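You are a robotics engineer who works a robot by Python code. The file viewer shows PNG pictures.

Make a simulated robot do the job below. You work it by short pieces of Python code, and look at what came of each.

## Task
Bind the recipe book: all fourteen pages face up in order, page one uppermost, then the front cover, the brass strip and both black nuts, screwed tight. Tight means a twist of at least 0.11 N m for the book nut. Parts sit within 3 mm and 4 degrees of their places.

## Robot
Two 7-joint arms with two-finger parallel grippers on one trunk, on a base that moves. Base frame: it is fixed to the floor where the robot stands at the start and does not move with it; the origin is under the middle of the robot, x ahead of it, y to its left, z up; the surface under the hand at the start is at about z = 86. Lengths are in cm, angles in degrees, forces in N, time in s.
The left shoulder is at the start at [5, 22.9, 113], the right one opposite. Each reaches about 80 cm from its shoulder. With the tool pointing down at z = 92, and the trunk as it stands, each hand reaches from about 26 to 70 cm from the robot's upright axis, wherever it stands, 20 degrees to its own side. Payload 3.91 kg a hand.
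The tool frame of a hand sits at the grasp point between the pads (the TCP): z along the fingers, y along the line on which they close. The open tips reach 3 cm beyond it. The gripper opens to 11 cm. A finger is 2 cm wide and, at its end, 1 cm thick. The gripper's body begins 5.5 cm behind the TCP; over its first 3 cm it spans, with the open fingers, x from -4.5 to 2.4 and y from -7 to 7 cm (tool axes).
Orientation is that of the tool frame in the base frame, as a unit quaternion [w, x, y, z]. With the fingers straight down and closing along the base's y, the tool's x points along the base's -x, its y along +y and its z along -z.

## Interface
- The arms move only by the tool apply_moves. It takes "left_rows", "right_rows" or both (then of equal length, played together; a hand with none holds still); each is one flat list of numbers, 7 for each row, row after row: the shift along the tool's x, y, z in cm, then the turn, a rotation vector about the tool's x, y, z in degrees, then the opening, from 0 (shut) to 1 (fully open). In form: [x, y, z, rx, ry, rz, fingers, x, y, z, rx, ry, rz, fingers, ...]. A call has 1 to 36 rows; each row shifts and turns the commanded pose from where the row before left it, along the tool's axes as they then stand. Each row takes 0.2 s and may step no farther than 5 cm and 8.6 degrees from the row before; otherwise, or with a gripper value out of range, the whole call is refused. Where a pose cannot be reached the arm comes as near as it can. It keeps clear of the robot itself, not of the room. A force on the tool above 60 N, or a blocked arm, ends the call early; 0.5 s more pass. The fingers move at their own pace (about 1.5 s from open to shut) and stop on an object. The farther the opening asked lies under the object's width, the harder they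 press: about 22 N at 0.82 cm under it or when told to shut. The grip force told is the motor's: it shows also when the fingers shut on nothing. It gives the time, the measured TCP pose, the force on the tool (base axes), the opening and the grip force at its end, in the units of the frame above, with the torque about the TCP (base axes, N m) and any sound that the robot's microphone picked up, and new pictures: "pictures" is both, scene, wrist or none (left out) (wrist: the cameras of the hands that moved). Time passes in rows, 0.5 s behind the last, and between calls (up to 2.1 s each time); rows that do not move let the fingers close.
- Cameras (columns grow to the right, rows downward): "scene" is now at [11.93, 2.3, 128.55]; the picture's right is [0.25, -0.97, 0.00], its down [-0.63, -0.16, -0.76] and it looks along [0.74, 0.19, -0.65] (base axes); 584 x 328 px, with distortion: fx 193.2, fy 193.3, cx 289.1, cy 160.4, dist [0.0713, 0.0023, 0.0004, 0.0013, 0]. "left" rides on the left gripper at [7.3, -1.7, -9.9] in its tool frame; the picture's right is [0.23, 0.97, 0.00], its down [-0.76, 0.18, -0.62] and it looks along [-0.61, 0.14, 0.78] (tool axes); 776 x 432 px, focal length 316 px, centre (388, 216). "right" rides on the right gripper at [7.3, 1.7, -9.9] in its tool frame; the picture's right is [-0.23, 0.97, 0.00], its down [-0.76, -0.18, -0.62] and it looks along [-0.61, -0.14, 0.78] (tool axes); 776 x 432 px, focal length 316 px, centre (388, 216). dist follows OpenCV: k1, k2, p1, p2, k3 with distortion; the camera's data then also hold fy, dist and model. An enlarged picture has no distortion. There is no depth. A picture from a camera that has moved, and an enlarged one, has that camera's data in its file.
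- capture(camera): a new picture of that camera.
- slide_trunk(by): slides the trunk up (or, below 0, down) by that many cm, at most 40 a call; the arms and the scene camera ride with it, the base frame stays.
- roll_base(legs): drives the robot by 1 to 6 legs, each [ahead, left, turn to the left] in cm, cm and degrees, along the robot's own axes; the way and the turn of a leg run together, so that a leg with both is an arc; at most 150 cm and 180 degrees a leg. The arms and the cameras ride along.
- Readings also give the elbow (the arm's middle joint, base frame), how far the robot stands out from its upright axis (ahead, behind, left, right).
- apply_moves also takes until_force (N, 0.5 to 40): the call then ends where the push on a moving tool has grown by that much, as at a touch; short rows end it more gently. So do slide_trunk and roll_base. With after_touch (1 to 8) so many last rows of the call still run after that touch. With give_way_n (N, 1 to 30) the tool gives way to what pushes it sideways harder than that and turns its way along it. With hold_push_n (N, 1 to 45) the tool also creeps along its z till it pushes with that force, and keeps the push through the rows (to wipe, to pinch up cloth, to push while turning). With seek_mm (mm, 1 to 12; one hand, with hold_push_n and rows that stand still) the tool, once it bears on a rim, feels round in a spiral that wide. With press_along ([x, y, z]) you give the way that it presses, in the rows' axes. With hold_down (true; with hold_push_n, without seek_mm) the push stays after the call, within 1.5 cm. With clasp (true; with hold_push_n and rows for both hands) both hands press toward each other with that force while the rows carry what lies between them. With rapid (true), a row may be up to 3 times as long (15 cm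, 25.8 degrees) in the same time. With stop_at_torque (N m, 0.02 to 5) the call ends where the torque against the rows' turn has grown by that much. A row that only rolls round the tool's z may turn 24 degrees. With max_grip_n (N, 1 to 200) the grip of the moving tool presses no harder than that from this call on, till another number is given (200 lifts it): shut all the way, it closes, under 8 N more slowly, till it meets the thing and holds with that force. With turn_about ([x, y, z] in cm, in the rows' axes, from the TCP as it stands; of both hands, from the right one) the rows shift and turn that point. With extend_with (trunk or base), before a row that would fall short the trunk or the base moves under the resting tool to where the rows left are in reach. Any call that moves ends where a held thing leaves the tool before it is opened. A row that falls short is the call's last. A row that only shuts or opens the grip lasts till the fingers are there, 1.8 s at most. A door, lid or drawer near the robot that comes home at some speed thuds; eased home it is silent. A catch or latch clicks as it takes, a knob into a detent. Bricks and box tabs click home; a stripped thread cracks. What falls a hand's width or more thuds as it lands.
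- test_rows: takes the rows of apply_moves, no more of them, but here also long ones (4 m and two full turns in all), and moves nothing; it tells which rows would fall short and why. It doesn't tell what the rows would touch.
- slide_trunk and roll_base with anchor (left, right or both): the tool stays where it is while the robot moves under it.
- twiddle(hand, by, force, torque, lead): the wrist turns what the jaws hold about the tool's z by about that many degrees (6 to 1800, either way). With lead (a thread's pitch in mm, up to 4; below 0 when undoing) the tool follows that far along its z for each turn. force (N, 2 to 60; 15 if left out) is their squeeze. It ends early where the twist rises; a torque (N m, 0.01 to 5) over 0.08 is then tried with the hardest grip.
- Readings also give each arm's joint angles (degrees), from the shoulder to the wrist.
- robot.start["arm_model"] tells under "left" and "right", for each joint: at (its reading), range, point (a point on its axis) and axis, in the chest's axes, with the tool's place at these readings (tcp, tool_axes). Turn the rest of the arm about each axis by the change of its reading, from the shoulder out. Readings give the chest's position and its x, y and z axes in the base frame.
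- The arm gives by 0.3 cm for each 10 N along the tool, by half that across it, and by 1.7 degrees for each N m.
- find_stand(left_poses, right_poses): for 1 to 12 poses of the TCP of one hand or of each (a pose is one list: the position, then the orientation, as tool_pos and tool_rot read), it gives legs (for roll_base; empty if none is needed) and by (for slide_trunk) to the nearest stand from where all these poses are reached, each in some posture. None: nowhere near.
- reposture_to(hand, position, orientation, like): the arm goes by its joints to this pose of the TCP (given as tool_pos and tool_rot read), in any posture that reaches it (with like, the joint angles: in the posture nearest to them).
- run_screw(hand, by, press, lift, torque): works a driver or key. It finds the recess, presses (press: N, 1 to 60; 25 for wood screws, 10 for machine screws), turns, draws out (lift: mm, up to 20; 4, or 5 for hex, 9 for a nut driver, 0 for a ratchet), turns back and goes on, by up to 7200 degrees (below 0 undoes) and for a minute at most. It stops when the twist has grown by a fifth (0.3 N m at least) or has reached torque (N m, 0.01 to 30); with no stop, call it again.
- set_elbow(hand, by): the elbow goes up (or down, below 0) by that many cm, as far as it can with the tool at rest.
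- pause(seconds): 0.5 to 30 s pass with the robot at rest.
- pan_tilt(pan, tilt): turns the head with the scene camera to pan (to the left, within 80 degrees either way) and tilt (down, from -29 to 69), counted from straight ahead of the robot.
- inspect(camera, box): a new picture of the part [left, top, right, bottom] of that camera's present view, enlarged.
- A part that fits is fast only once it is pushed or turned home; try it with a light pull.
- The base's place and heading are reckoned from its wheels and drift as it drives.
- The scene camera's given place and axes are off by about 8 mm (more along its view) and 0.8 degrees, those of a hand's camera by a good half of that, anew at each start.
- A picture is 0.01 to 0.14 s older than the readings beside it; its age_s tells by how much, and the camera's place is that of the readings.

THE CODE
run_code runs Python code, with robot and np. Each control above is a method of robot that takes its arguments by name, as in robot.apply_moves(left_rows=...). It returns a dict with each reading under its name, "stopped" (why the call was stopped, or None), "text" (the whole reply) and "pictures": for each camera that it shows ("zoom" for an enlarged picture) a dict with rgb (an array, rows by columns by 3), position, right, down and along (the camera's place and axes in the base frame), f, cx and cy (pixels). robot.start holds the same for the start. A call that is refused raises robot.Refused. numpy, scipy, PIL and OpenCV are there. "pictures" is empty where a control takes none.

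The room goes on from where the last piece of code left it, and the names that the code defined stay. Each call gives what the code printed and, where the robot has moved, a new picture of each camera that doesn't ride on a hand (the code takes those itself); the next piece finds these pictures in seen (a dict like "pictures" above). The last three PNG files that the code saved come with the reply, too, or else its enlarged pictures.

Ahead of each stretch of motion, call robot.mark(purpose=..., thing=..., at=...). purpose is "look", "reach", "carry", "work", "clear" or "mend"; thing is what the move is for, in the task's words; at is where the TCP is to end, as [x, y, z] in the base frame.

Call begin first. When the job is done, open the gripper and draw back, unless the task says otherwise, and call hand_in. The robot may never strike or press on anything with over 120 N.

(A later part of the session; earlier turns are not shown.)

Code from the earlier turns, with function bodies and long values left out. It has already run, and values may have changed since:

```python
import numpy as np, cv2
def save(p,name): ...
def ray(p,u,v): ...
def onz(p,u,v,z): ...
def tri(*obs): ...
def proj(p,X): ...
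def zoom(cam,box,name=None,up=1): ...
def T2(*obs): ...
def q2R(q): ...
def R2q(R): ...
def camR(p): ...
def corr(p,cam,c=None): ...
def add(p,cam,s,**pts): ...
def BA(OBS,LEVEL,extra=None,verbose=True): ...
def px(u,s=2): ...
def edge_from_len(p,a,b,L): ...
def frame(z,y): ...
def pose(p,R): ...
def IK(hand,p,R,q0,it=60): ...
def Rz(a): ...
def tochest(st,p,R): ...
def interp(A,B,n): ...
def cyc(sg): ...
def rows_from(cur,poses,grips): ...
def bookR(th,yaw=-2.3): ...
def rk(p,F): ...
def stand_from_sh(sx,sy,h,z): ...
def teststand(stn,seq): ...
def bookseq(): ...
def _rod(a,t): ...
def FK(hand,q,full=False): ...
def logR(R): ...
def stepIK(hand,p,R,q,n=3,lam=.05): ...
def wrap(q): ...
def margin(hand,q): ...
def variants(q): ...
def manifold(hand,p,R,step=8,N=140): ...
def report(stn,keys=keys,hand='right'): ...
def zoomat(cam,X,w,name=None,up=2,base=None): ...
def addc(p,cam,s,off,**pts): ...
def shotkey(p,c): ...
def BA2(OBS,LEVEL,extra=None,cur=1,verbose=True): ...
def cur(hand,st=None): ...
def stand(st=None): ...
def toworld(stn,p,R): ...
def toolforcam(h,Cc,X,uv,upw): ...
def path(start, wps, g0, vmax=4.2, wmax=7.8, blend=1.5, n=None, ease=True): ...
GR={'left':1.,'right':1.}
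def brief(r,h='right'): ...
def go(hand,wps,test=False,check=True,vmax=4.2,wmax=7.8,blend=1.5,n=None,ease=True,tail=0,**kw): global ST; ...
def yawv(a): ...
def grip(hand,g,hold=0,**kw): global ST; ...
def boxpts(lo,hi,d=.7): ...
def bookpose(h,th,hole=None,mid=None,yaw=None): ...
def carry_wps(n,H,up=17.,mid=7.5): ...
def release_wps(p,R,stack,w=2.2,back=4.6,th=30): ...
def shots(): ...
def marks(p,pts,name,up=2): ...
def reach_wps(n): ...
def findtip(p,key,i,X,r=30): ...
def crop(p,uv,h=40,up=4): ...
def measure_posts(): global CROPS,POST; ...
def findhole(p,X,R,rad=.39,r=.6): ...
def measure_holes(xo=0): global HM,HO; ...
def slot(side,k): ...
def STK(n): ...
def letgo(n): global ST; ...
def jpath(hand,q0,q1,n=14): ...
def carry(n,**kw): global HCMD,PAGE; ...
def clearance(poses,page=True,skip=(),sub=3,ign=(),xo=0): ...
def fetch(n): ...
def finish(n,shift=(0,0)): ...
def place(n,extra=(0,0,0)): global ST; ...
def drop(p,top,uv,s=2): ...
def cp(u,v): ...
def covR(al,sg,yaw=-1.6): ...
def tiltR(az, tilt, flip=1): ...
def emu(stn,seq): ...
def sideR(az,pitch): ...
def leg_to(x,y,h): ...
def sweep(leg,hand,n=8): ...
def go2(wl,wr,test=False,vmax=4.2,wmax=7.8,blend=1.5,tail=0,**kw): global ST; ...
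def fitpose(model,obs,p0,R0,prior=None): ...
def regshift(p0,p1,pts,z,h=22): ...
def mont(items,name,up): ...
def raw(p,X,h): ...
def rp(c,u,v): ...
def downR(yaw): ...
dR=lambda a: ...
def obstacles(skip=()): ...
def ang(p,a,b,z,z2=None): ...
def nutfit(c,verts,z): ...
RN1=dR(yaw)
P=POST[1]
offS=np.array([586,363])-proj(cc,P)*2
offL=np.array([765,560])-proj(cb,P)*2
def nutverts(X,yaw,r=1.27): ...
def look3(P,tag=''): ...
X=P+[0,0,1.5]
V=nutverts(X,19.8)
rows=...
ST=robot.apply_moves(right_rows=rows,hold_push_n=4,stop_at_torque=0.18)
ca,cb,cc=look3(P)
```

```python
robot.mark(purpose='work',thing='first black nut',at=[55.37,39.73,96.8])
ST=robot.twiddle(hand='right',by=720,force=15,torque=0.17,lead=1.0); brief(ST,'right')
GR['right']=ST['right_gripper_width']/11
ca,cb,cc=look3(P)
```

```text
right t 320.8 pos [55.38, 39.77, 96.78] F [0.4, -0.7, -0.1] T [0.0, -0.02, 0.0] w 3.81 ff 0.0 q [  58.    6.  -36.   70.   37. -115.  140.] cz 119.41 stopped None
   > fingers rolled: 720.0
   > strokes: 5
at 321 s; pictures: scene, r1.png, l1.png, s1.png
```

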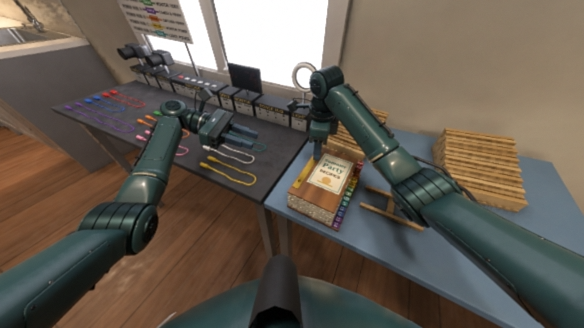

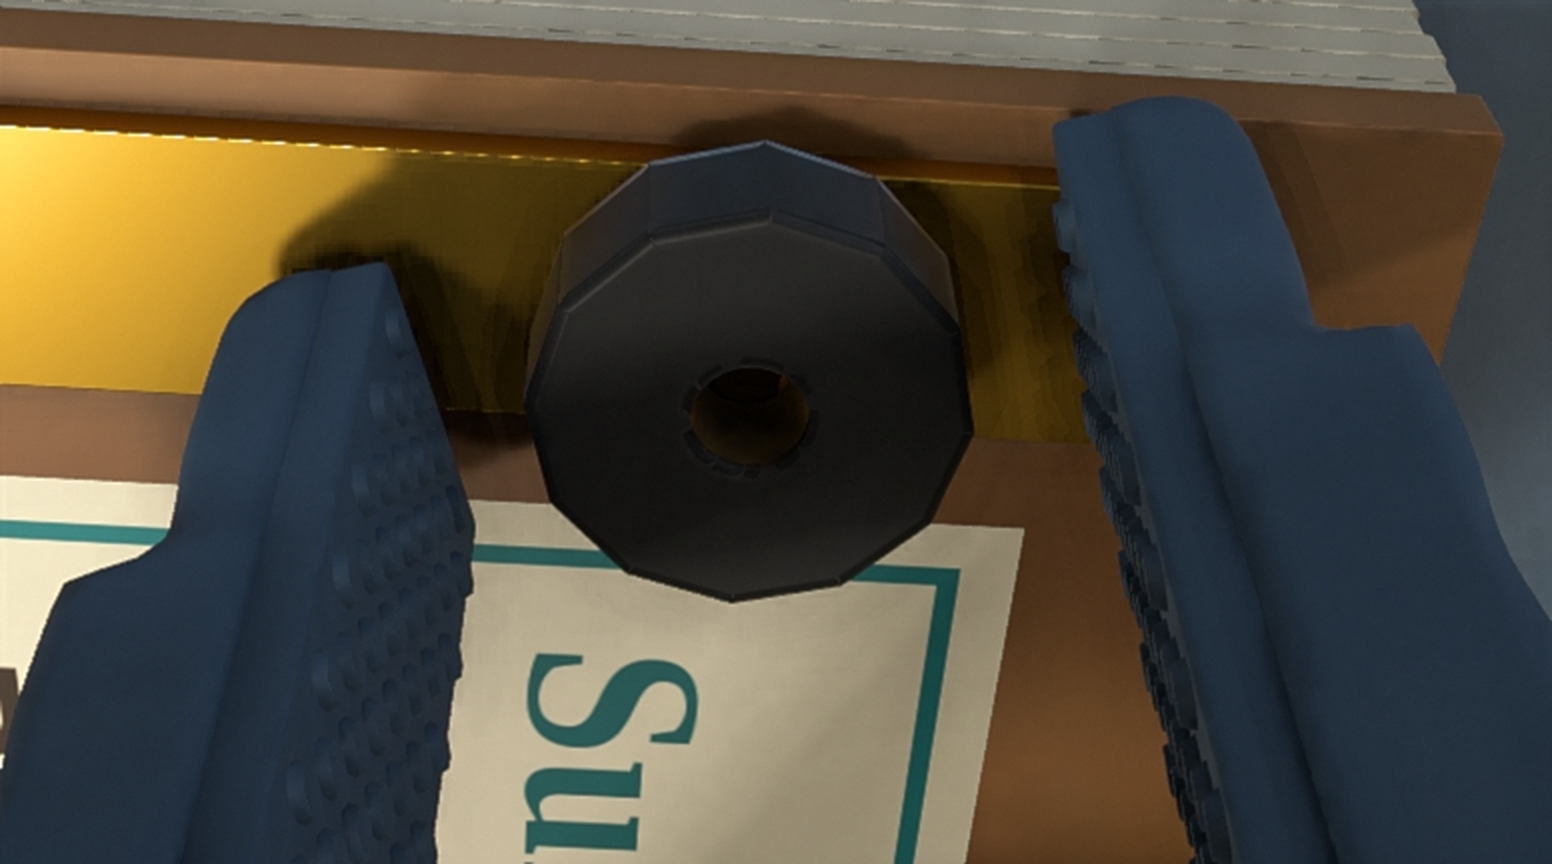

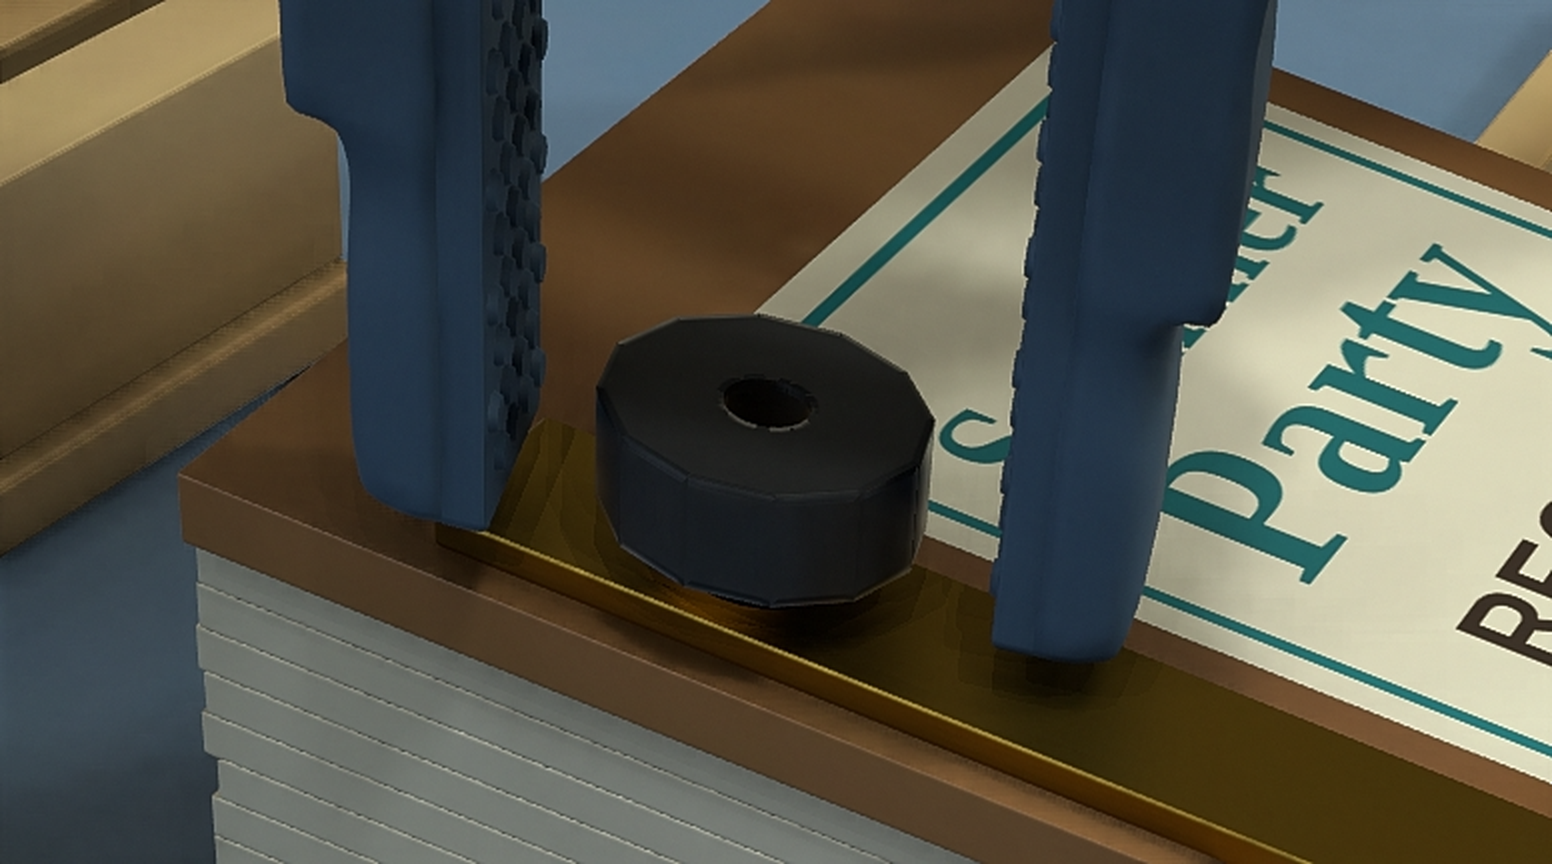

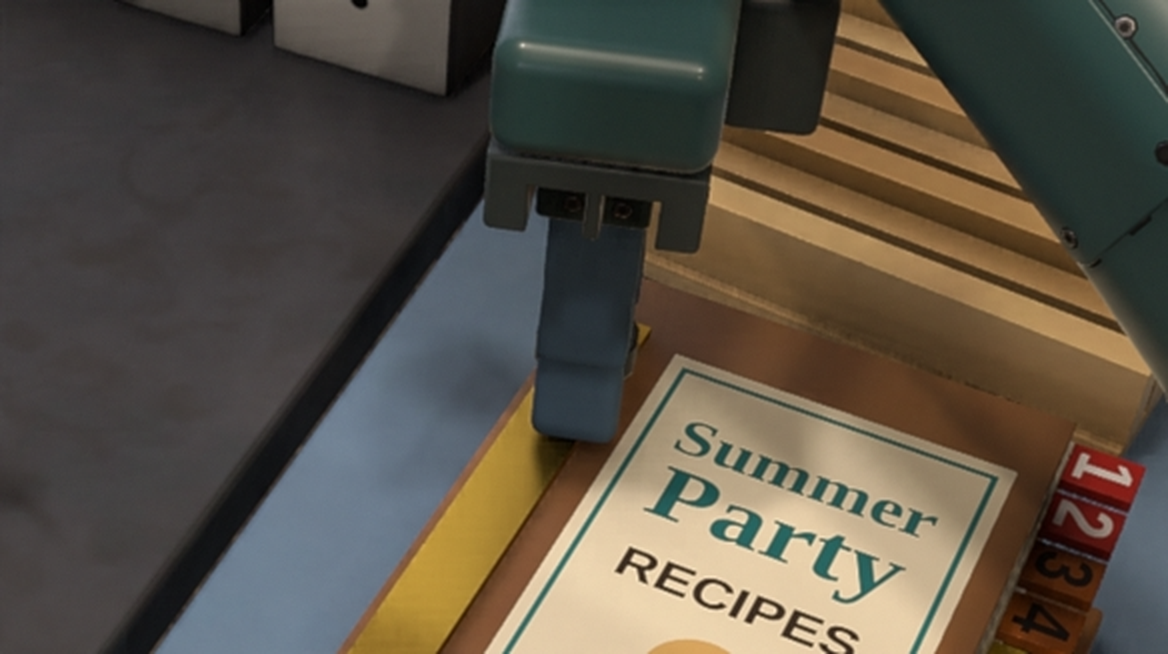

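```python
print(ST['text'])
p,R=cur('right'); print(R)
rows=[]
for a in [12]+[24]*11+[12]: rows+=[0,0,0,0,0,-a,GR['right']]
print(robot.test_rows(right_rows=rows)['text'])
print(robot.start['arm_model']['right'])
```

```text
clock: 320.8
left_tool_pos: [45.03, 57.83, 101.15]
left_tool_rot: [0.358, 0.623, -0.494, 0.49]
left_wrist_force: [0.0, 0.3, -0.8]
left_mean force: [0.07, 0.01, 0.02]
left_ft_torque: [0.02, 0.01, 0.01]
left_gripper_width: 3.36
left_finger_force: 0.0
left_joint angles: [50.4, 11.2, -9.1, 53.1, 91.9, -105.5, 96.9]
left_elbow: [14.17, 60.88, 101.34]
right_tool_pos: [55.38, 39.77, 96.78]
right_tool_rot: [0.002, 0.614, 0.789, 0.004]
right_wrist_force: [0.4, -0.7, -0.1]
right_mean force: [0.07, -0.18, 0.1]
right_ft_torque: [0.0, -0.02, 0.0]
right_gripper_width: 3.81
right_finger_force: 0.0
right_joint angles: [57.8, 5.8, -36.2, 70.0, 36.6, -115.1, 139.5]
right_elbow: [41.96, 15.3, 104.26]
trunk travel left (down, up): [-41.5, 8.8]
robot x, y, heading: [1.76, 21.77, 28.9]
stands out: [64.2, 29.5, 34.1, 31.8]
chest position: [1.81, 21.58, 119.41]
chest axes: [[0.8769, 0.4806, 0.0], [-0.4806, 0.8769, 0.0], [0.0, 0.0, 1.0]]
head pan, tilt: [-2.0, 44.0]
fingers rolled: 720.0
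strokes: 5
[[-0.25  0.97  0.01]
 [ 0.97  0.25  0.  ]
 [ 0.    0.01 -1.  ]]
every row is in reach
{'at': [106.01, 25.09, -69.44, 94.61, -71.62, 115.16, -103.58], 'range': [[-66.0, 170.0], [-23.0, 147.0], [-147.0, 147.0], [2.0, 144.0], [-164.0, 164.0], [-115.0, 115.0], [-172.0, 172.0]], 'point': [[5.0, -16.46, 0.0], [5.0, -22.9, 0.0], [13.1, -26.84, 2.32], [32.56, -34.35, 8.64], [36.39, -26.62, 13.29], [40.75, -8.68, 21.97], [40.75, -8.67, 16.47]], 'axis': [[0.0, -1.0, 0.0], [0.2757, 0.0, -0.9612], [0.8706, -0.424, 0.2497], [-0.4013, -0.3181, 0.8589], [0.2139, 0.8793, 0.4255], [-0.9717, 0.2361, 0.0006], [-0.0005, 0.0005, -1.0]], 'slides': [False, False, False, False, False, False, False], 'tcp': [40.75, -8.67, 2.97], 'tool_axes': [[-1.0, 0.0013, 0.0005], [0.0013, 1.0, 0.0005], [-0.0005, 0.0005, -1.0]]}
at 321 s; pictures: scene
```

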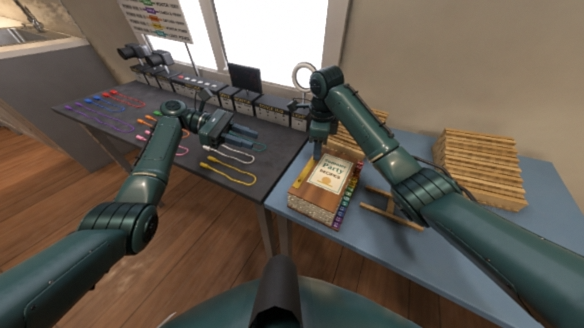

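```python
GO_=3.4/11; GL_=2.0/11
def stroke(back=270,fwd=270,rise=.075,lead=.1,tq=.07,g=GL_):
    global ST
    def prof(tot,mx):
        n=int(np.ceil(tot/mx))+1; w=np.ones(n); w[0]=w[-1]=.5; return w/w.sum()
    rows=[]
    if back:
        if GR['right']<GO_-.02: rows+=[0,0,0,0,0,0,GO_]
        for w in prof(back,23.5): rows+=[0,0,-rise*w,0,0,-back*w,GO_]
        rows+=[0,0,0,0,0,0,GO_]
    rows+=[0,0,0,0,0,0,g]
    ST=robot.apply_moves(right_rows=[float(x) for x in rows]); GR['right']=g; brief(ST,'right')
    if ST['stopped']: return False
    rows=[]
    for w in prof(fwd,22.6): rows+=[0,0,lead*fwd/360*w,0,0,fwd*w,g]
    ST=robot.apply_moves(right_rows=[float(x) for x in rows],stop_at_torque=tq); brief(ST,'right'); print('   elbow',ST['right_elbow'])
    return not ST['stopped']
robot.mark(purpose='work',thing='first black nut',at=[55.38,39.77,96.8])
ok=stroke(rise=.12)
ca,cb,cc=look3(P)
```

```text
right t 324.6 pos [55.39, 39.66, 97.0] F [1.9, 2.2, 0.1] T [0.0, -0.07, 0.02] w 2.4 ff 10.9 q [  78.   19.  -76.   70.   75.  -95. -116.] cz 119.64 stopped None
   > right joints allow a turn about the tool's z of: [300.0, -50.0]
right t 327.6 pos [55.28, 39.69, 96.87] F [-0.4, 2.6, 2.0] T [0.05, 0.01, 0.06] w 2.41 ff 9.8 q [  64.   12.  -50.   70.   52. -109.  146.] cz 119.53 stopped None
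   > right joints allow a turn about the tool's z of: [30.0, -320.0]
   elbow [44.15, 13.11, 107.11]
at 328 s; pictures: scene, r1.png, l1.png, s1.png
```

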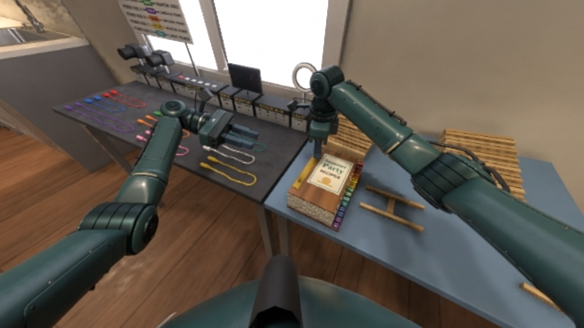

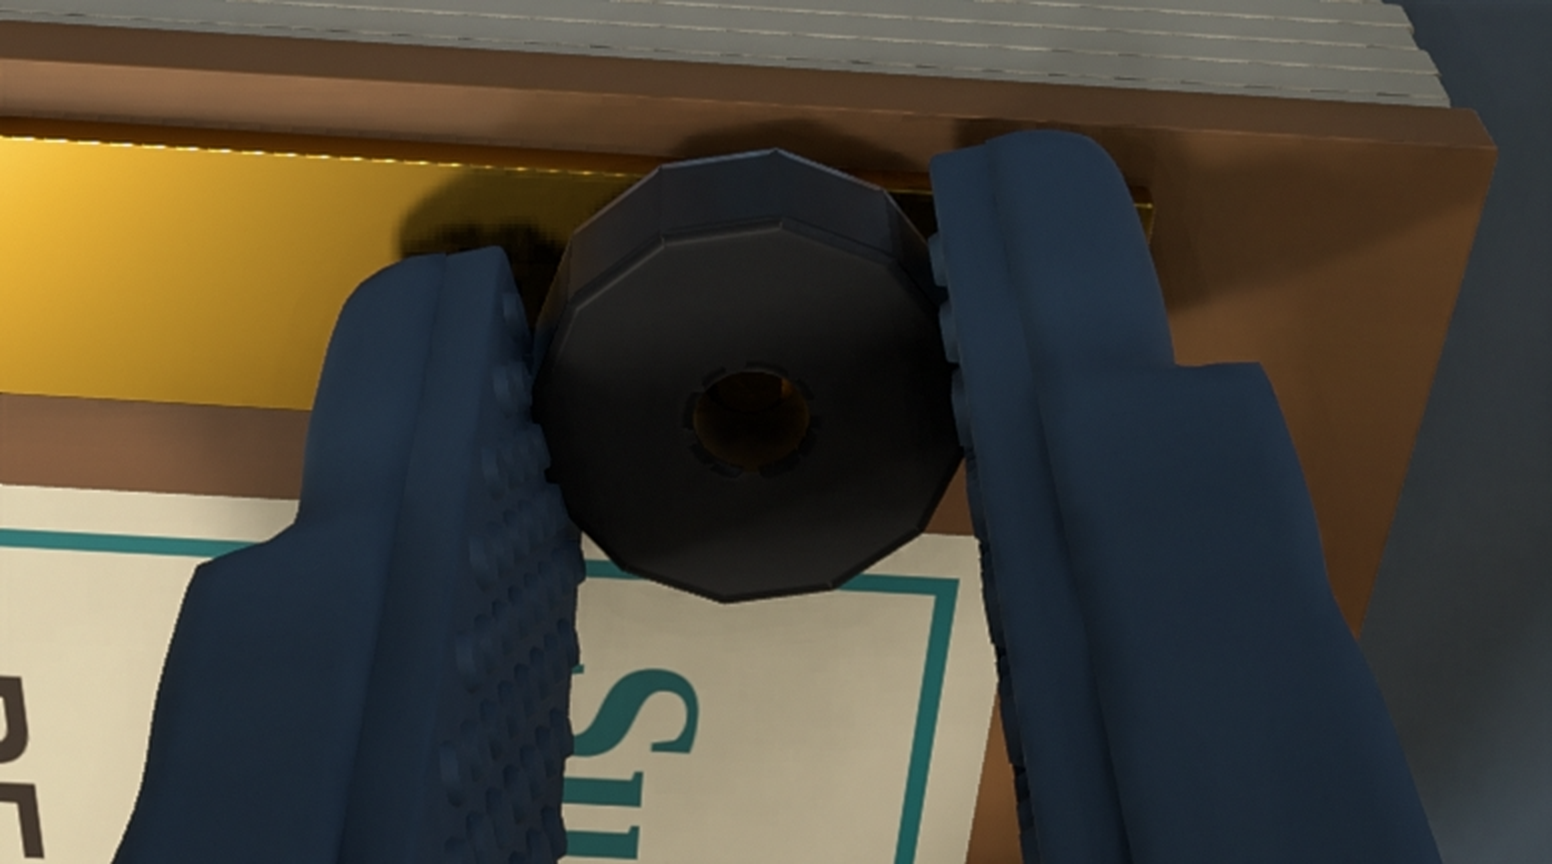

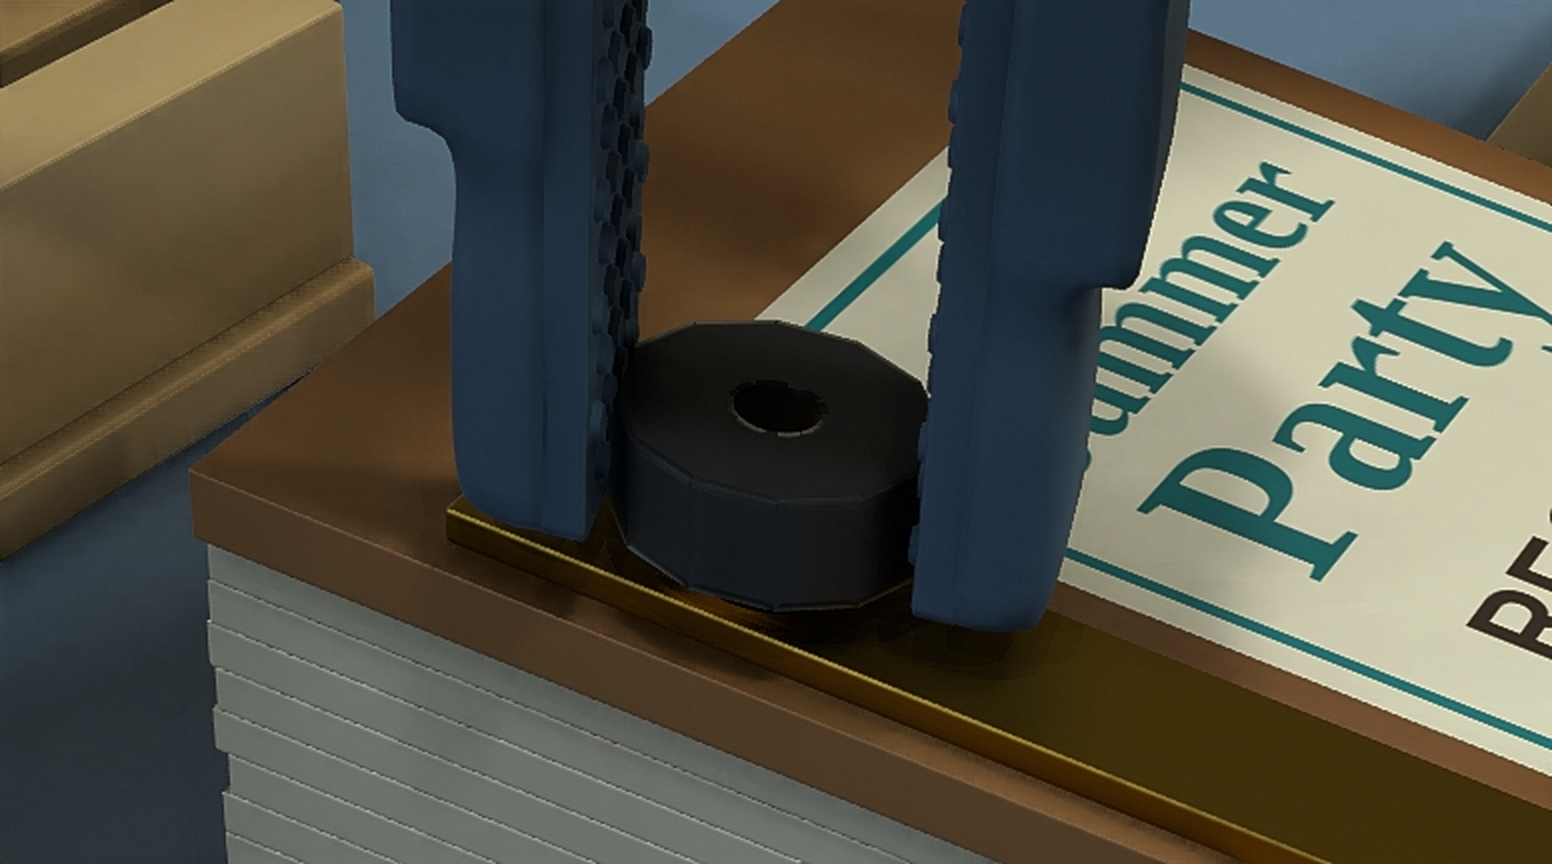

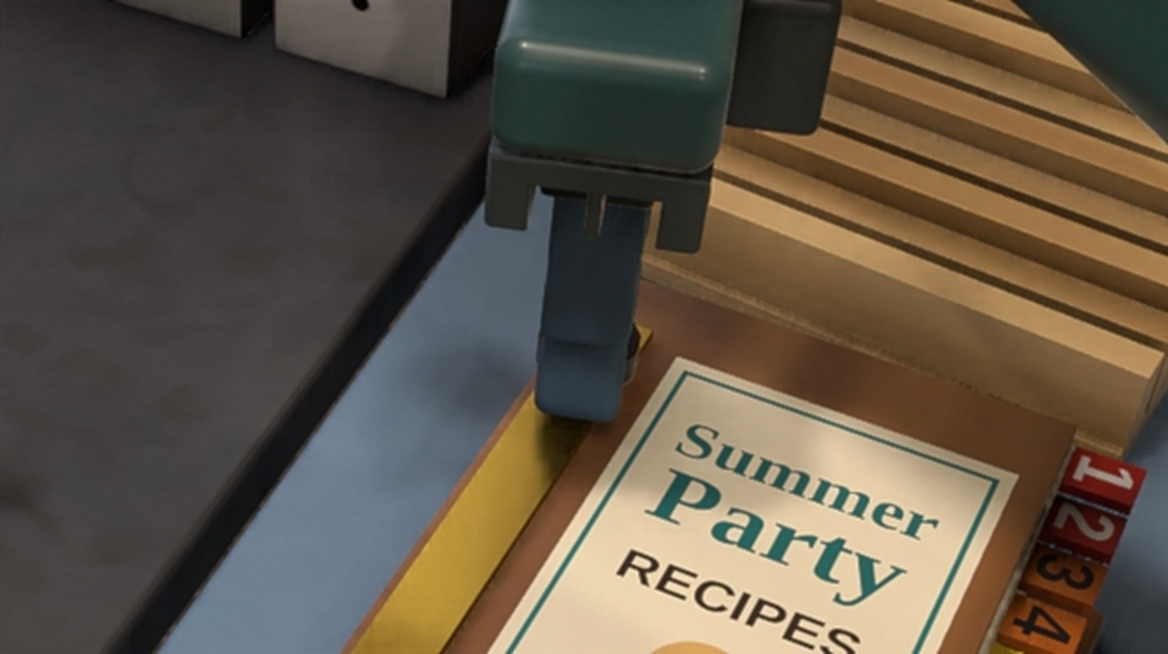

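```python
robot.mark(purpose='work',thing='first black nut',at=[55.35,39.72,96.8])
for i in range(4):
    ok=stroke(back=300 if i==0 else 270,rise=.06)
    if not ok: break
print(i,ok)
ca,cb,cc=look3(P)
```

```text
right t 331.9 pos [55.29, 39.54, 96.87] F [0.0, -0.9, -0.3] T [0.03, 0.0, 0.01] w 2.51 ff 12.7 q [  78.   19.  -78.   70.   76.  -94. -146.] cz 119.55 stopped None
   > right joints allow a turn about the tool's z of: [330.0, -20.0]
right t 334.1 pos [55.37, 39.68, 96.78] F [-2.4, -1.4, -0.1] T [-0.08, 0.03, -0.07] w 2.43 ff 11.6 q [  72.   18.  -67.   70.   68. -100.    8.] cz 119.55 stopped stopped in row 9 (right hand): the torque grew by the amount asked; the commanded pose is now the measured one
   > right joints allow a turn about the tool's z of: [170.0, -180.0]
   > stopped in row 9 (right hand): the torque grew by the amount asked; the commanded pose is now the measured one
   elbow [46.1, 11.15, 111.05]
0 False
at 334 s; pictures: scene, r1.png, l1.png, s1.png
```

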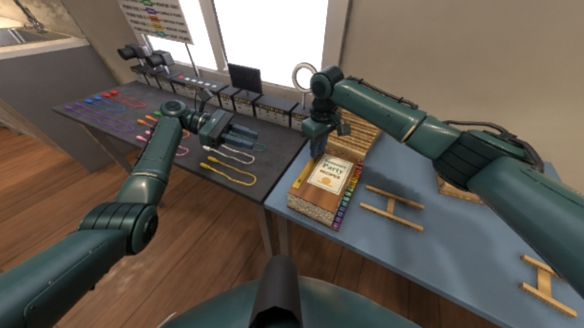

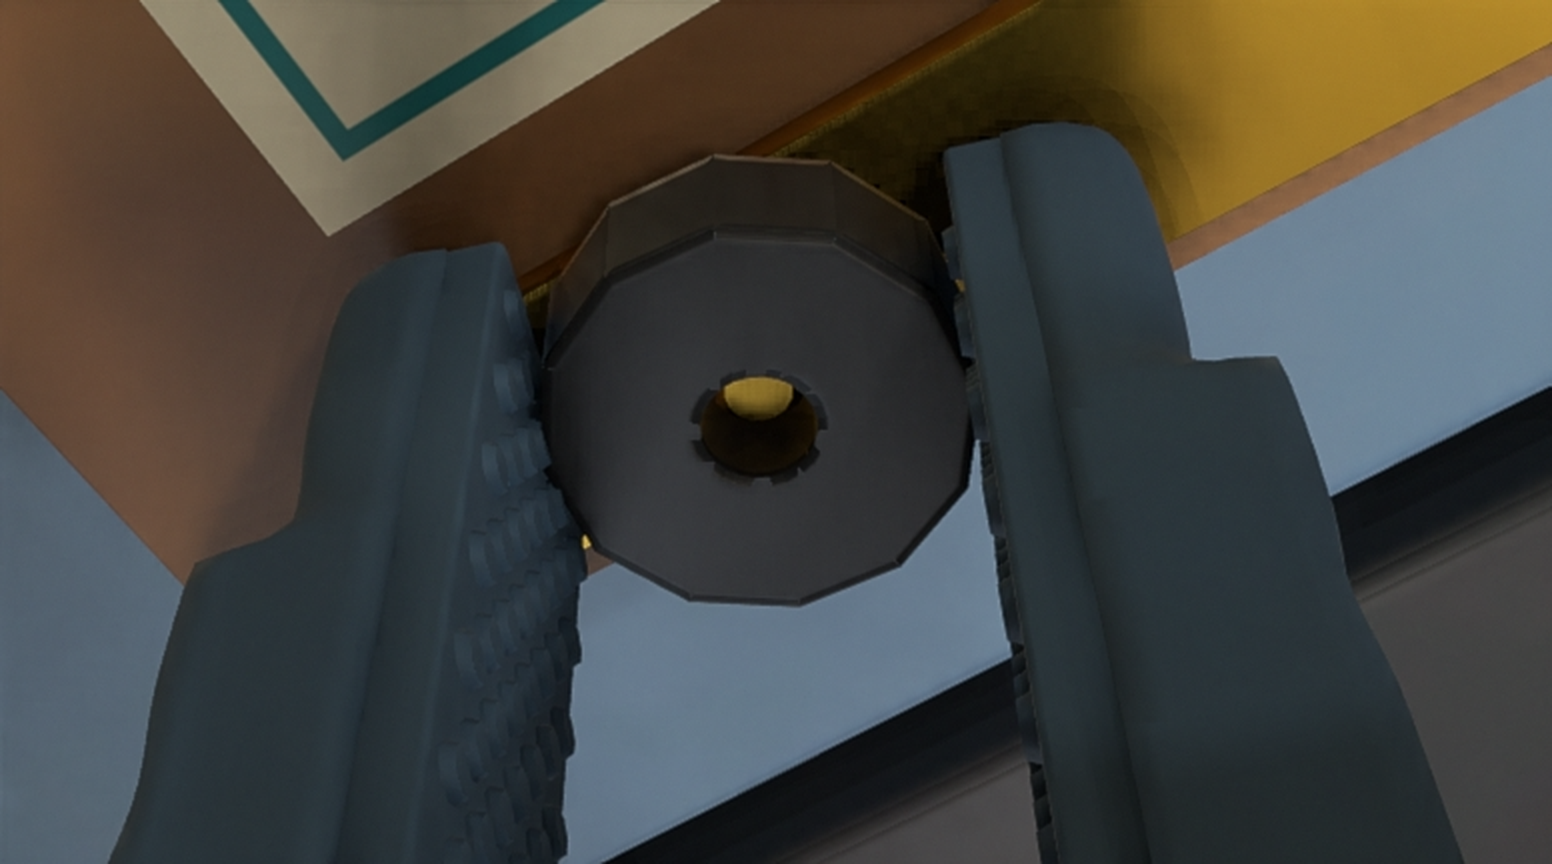

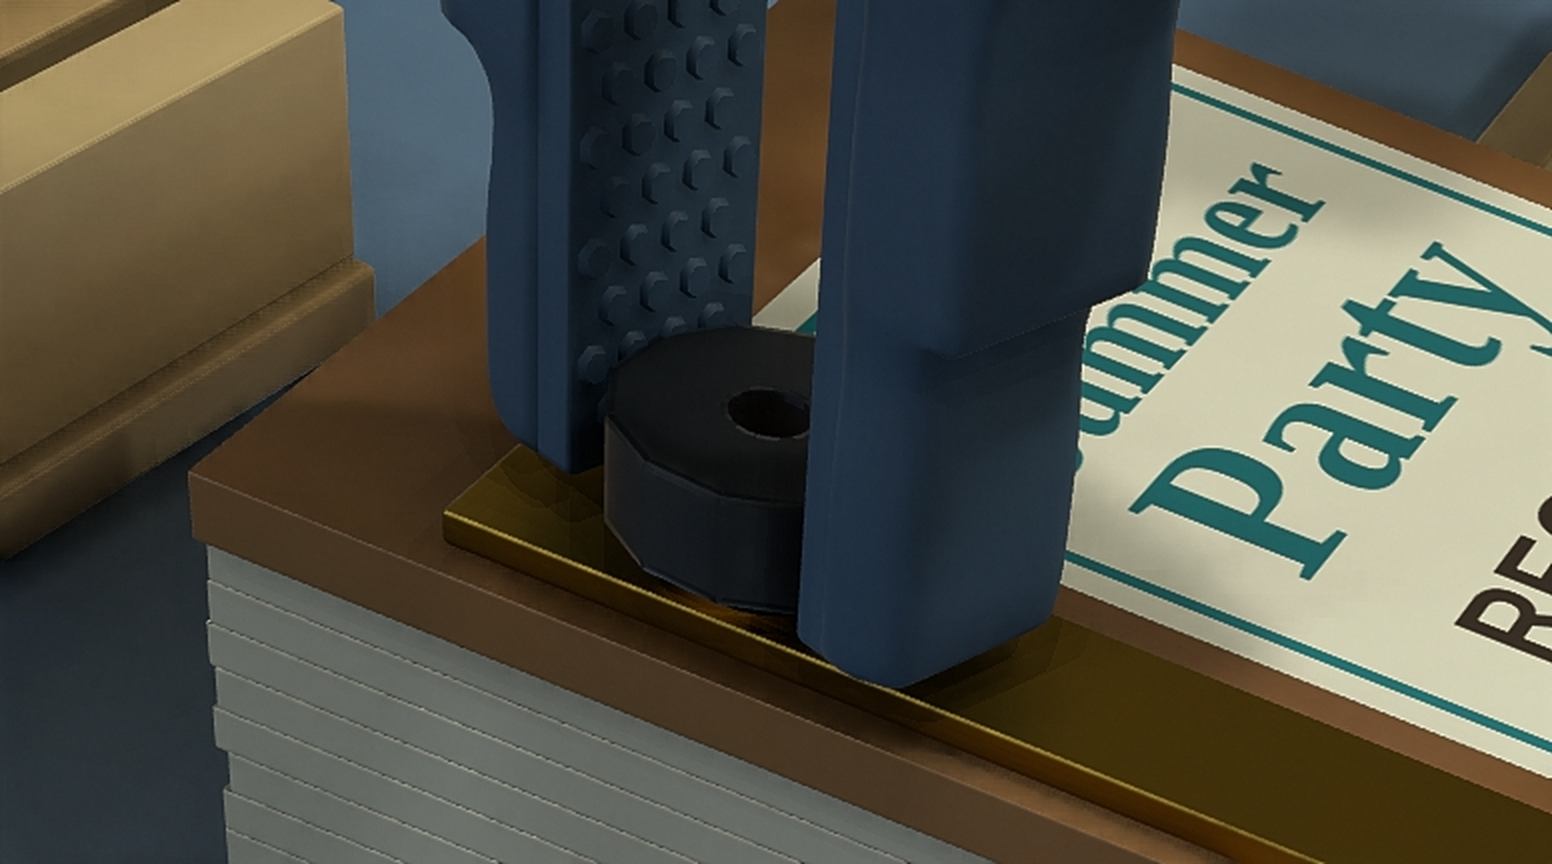

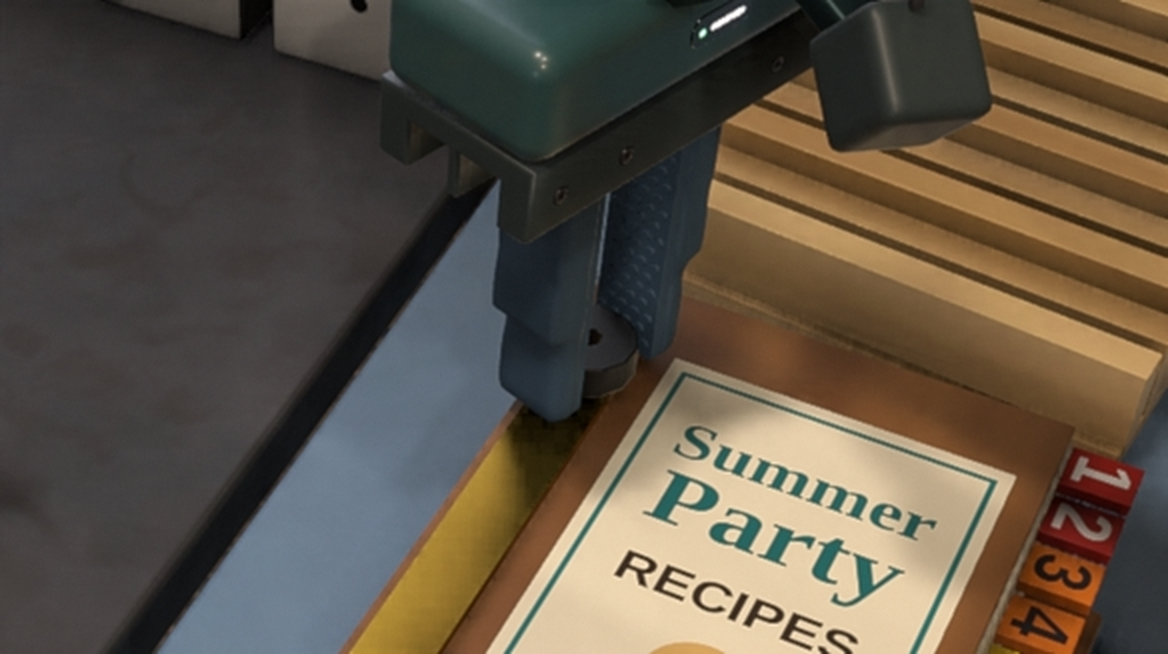

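```python
robot.mark(purpose='work',thing='first black nut',at=[55.37,39.68,96.78])
grip('right',0.)
def tz(n=4):
    global ST
    v=[]
    for _ in range(n):
        ST=robot.pause(seconds=0.5); v.append(ST['right_ft_torque'])
    return np.array(v)
t0=tz(2); print(t0)
y0=cur('right')[1]
ST=robot.apply_moves(right_rows=[0,0,0,0,0,3.,0]*30,stop_at_torque=float(np.clip(.17-t0[:,2].mean(),.05,.22))); brief(ST,'right')
print('rolled',np.degrees(logR(y0.T@cur('right')[1])))
ca,cb,cc=look3(P)
```

```text
right t 334.7 pos [55.37, 39.69, 96.78] F [-2.0, -2.1, 1.1] T [-0.05, 0.03, -0.04] w 2.43 ff 21.1 q [  72.   17.  -67.   70.   68. -100.    8.] cz 119.55 stopped None
   > right joints allow a turn about the tool's z of: [170.0, -180.0]
[[-0.06  0.03 -0.02]
 [-0.07  0.02 -0.02]]
right t 339.8 pos [55.46, 39.7, 96.81] F [-0.4, -1.4, -0.6] T [0.0, 0.02, -0.11] w 2.35 ff 19.8 q [  70.   16.  -63.   70.   64. -102.   37.] cz 119.56 stopped stopped in row 11 (right hand): the torque grew by the amount asked; the commanded pose is now the measured one
   > right joints allow a turn about the tool's z of: [140.0, -210.0]
   > stopped in row 11 (right hand): the torque grew by the amount asked; the commanded pose is now the measured one
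rolled [ 0.21 -0.15 30.52]
at 340 s; pictures: scene, r1.png, l1.png, s1.png
```

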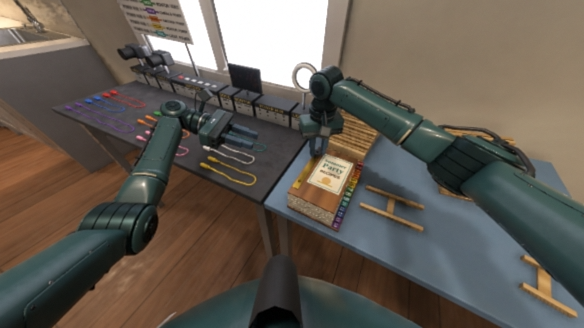

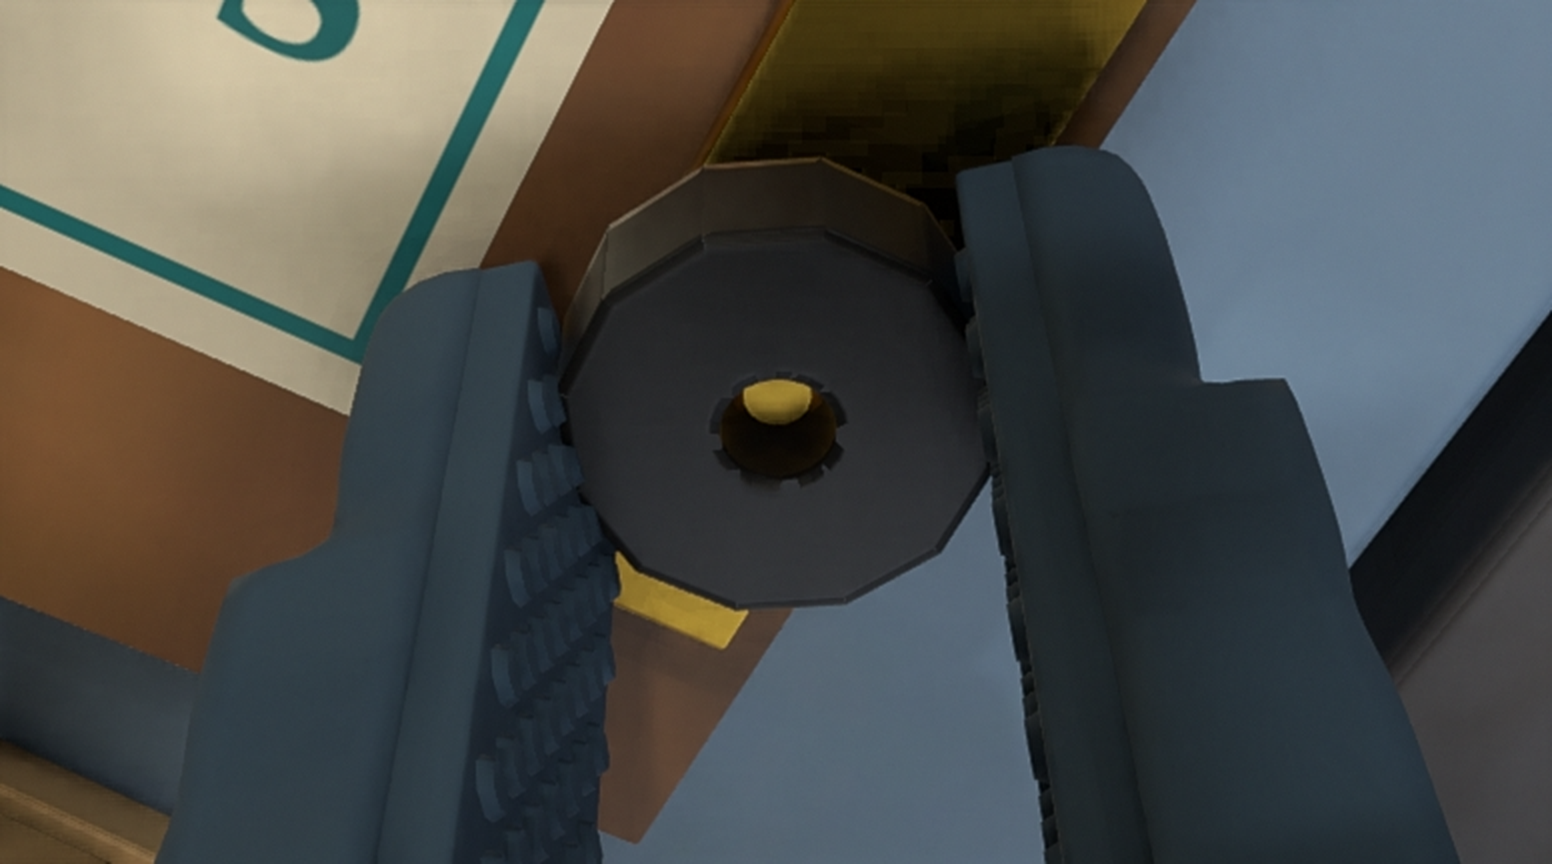

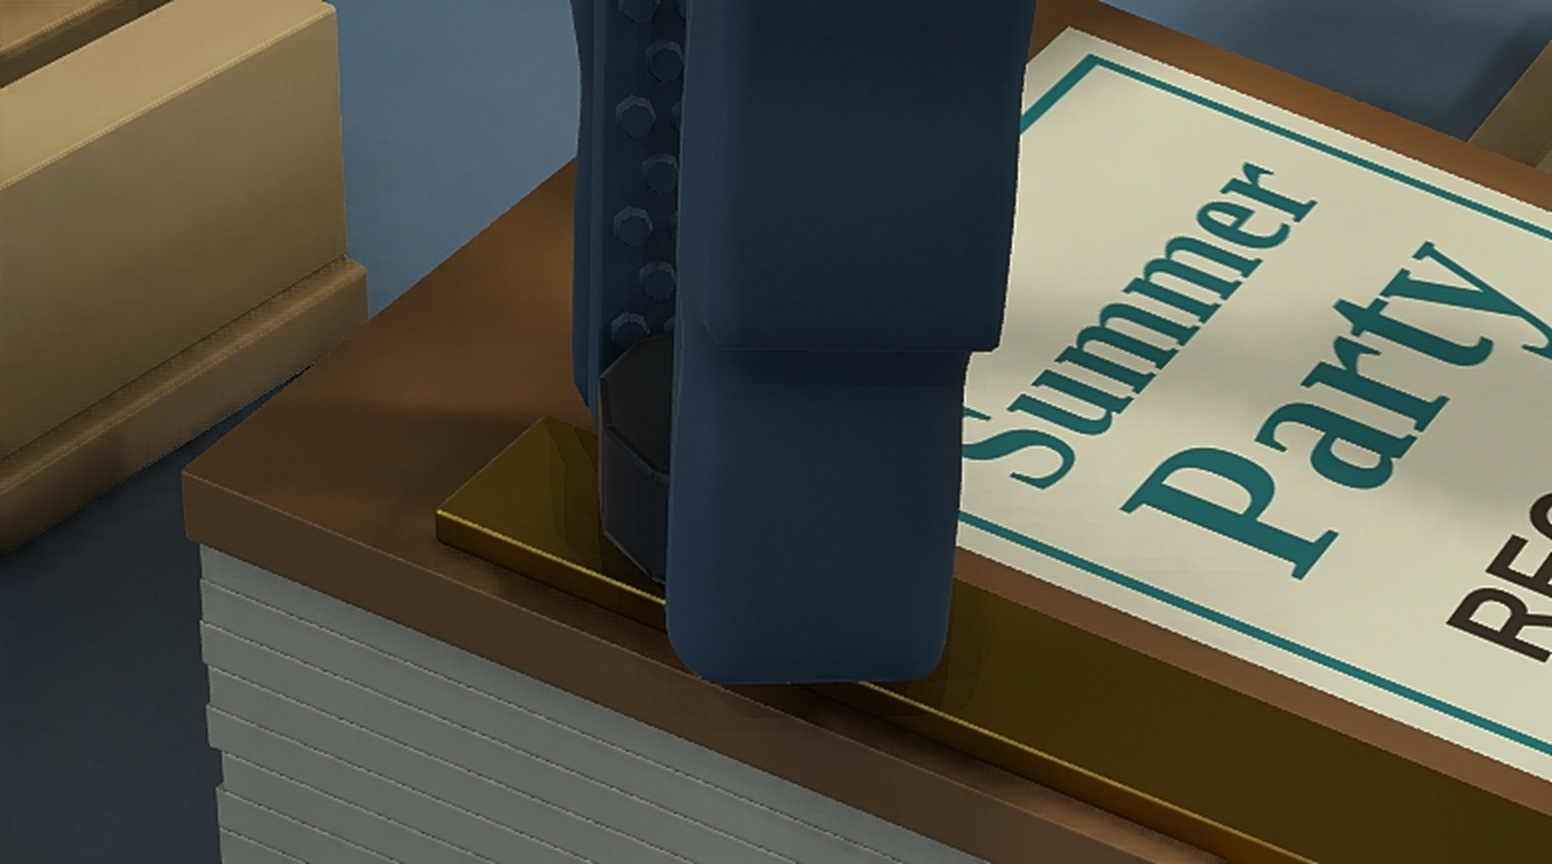

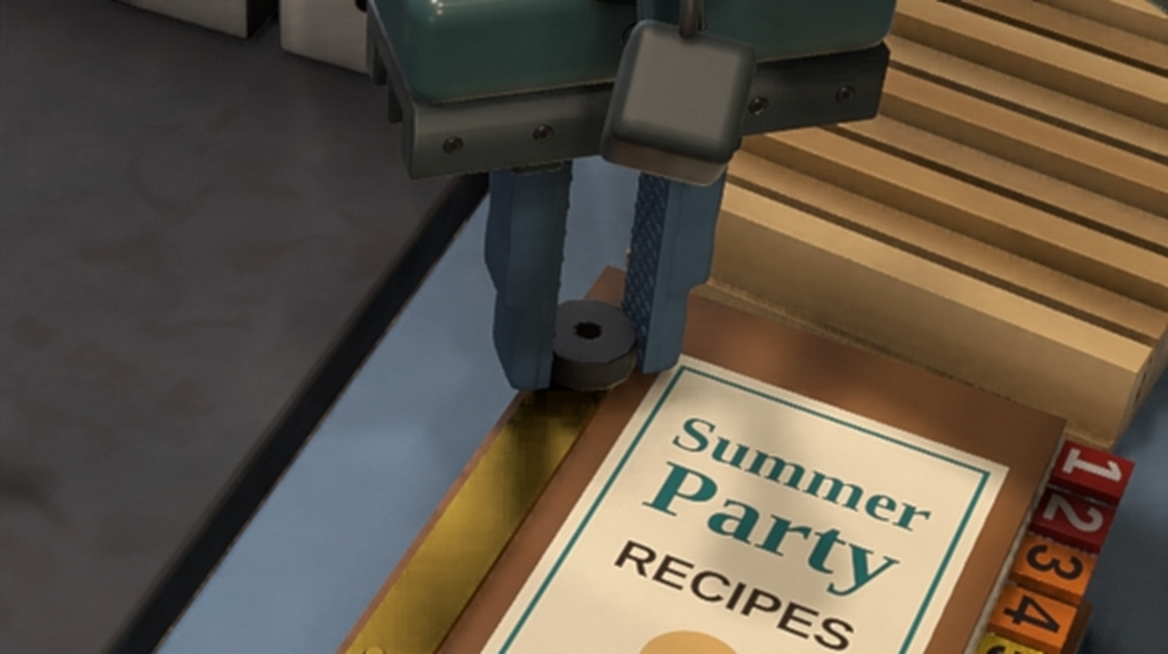

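```python
robot.mark(purpose='work',thing='first black nut',at=[55.46,39.7,96.8])
def snug(target=.17,first=6,step=3,maxn=8):
    global ST
    y0=cur('right')[1];log=[]
    for i in range(maxn):
        a=first if i==0 else step
        ST=robot.apply_moves(right_rows=[0,0,0,0,0,a/2,0]*2)
        t=ST['right_ft_torque'][2];log.append(t)
        print(i,'rolled',np.round(np.degrees(logR(y0.T@cur('right')[1]))[2],1),'T',ST['right_ft_torque'],'F',ST['right_wrist_force'],'w',ST['right_gripper_width'],[l for l in ST['text'].split('\n') if 'sound' in l or 'heard' in l])
        if t>=target or ST['stopped']: break
    return log
log=snug(maxn=4)
ca,cb,cc=look3(P)
```

```text
0 rolled 5.3 T [0.02, -0.02, 0.18] F [-0.6, 0.1, -1.8] w 2.35 []
at 341 s; pictures: scene, r1.png, l1.png, s1.png
```

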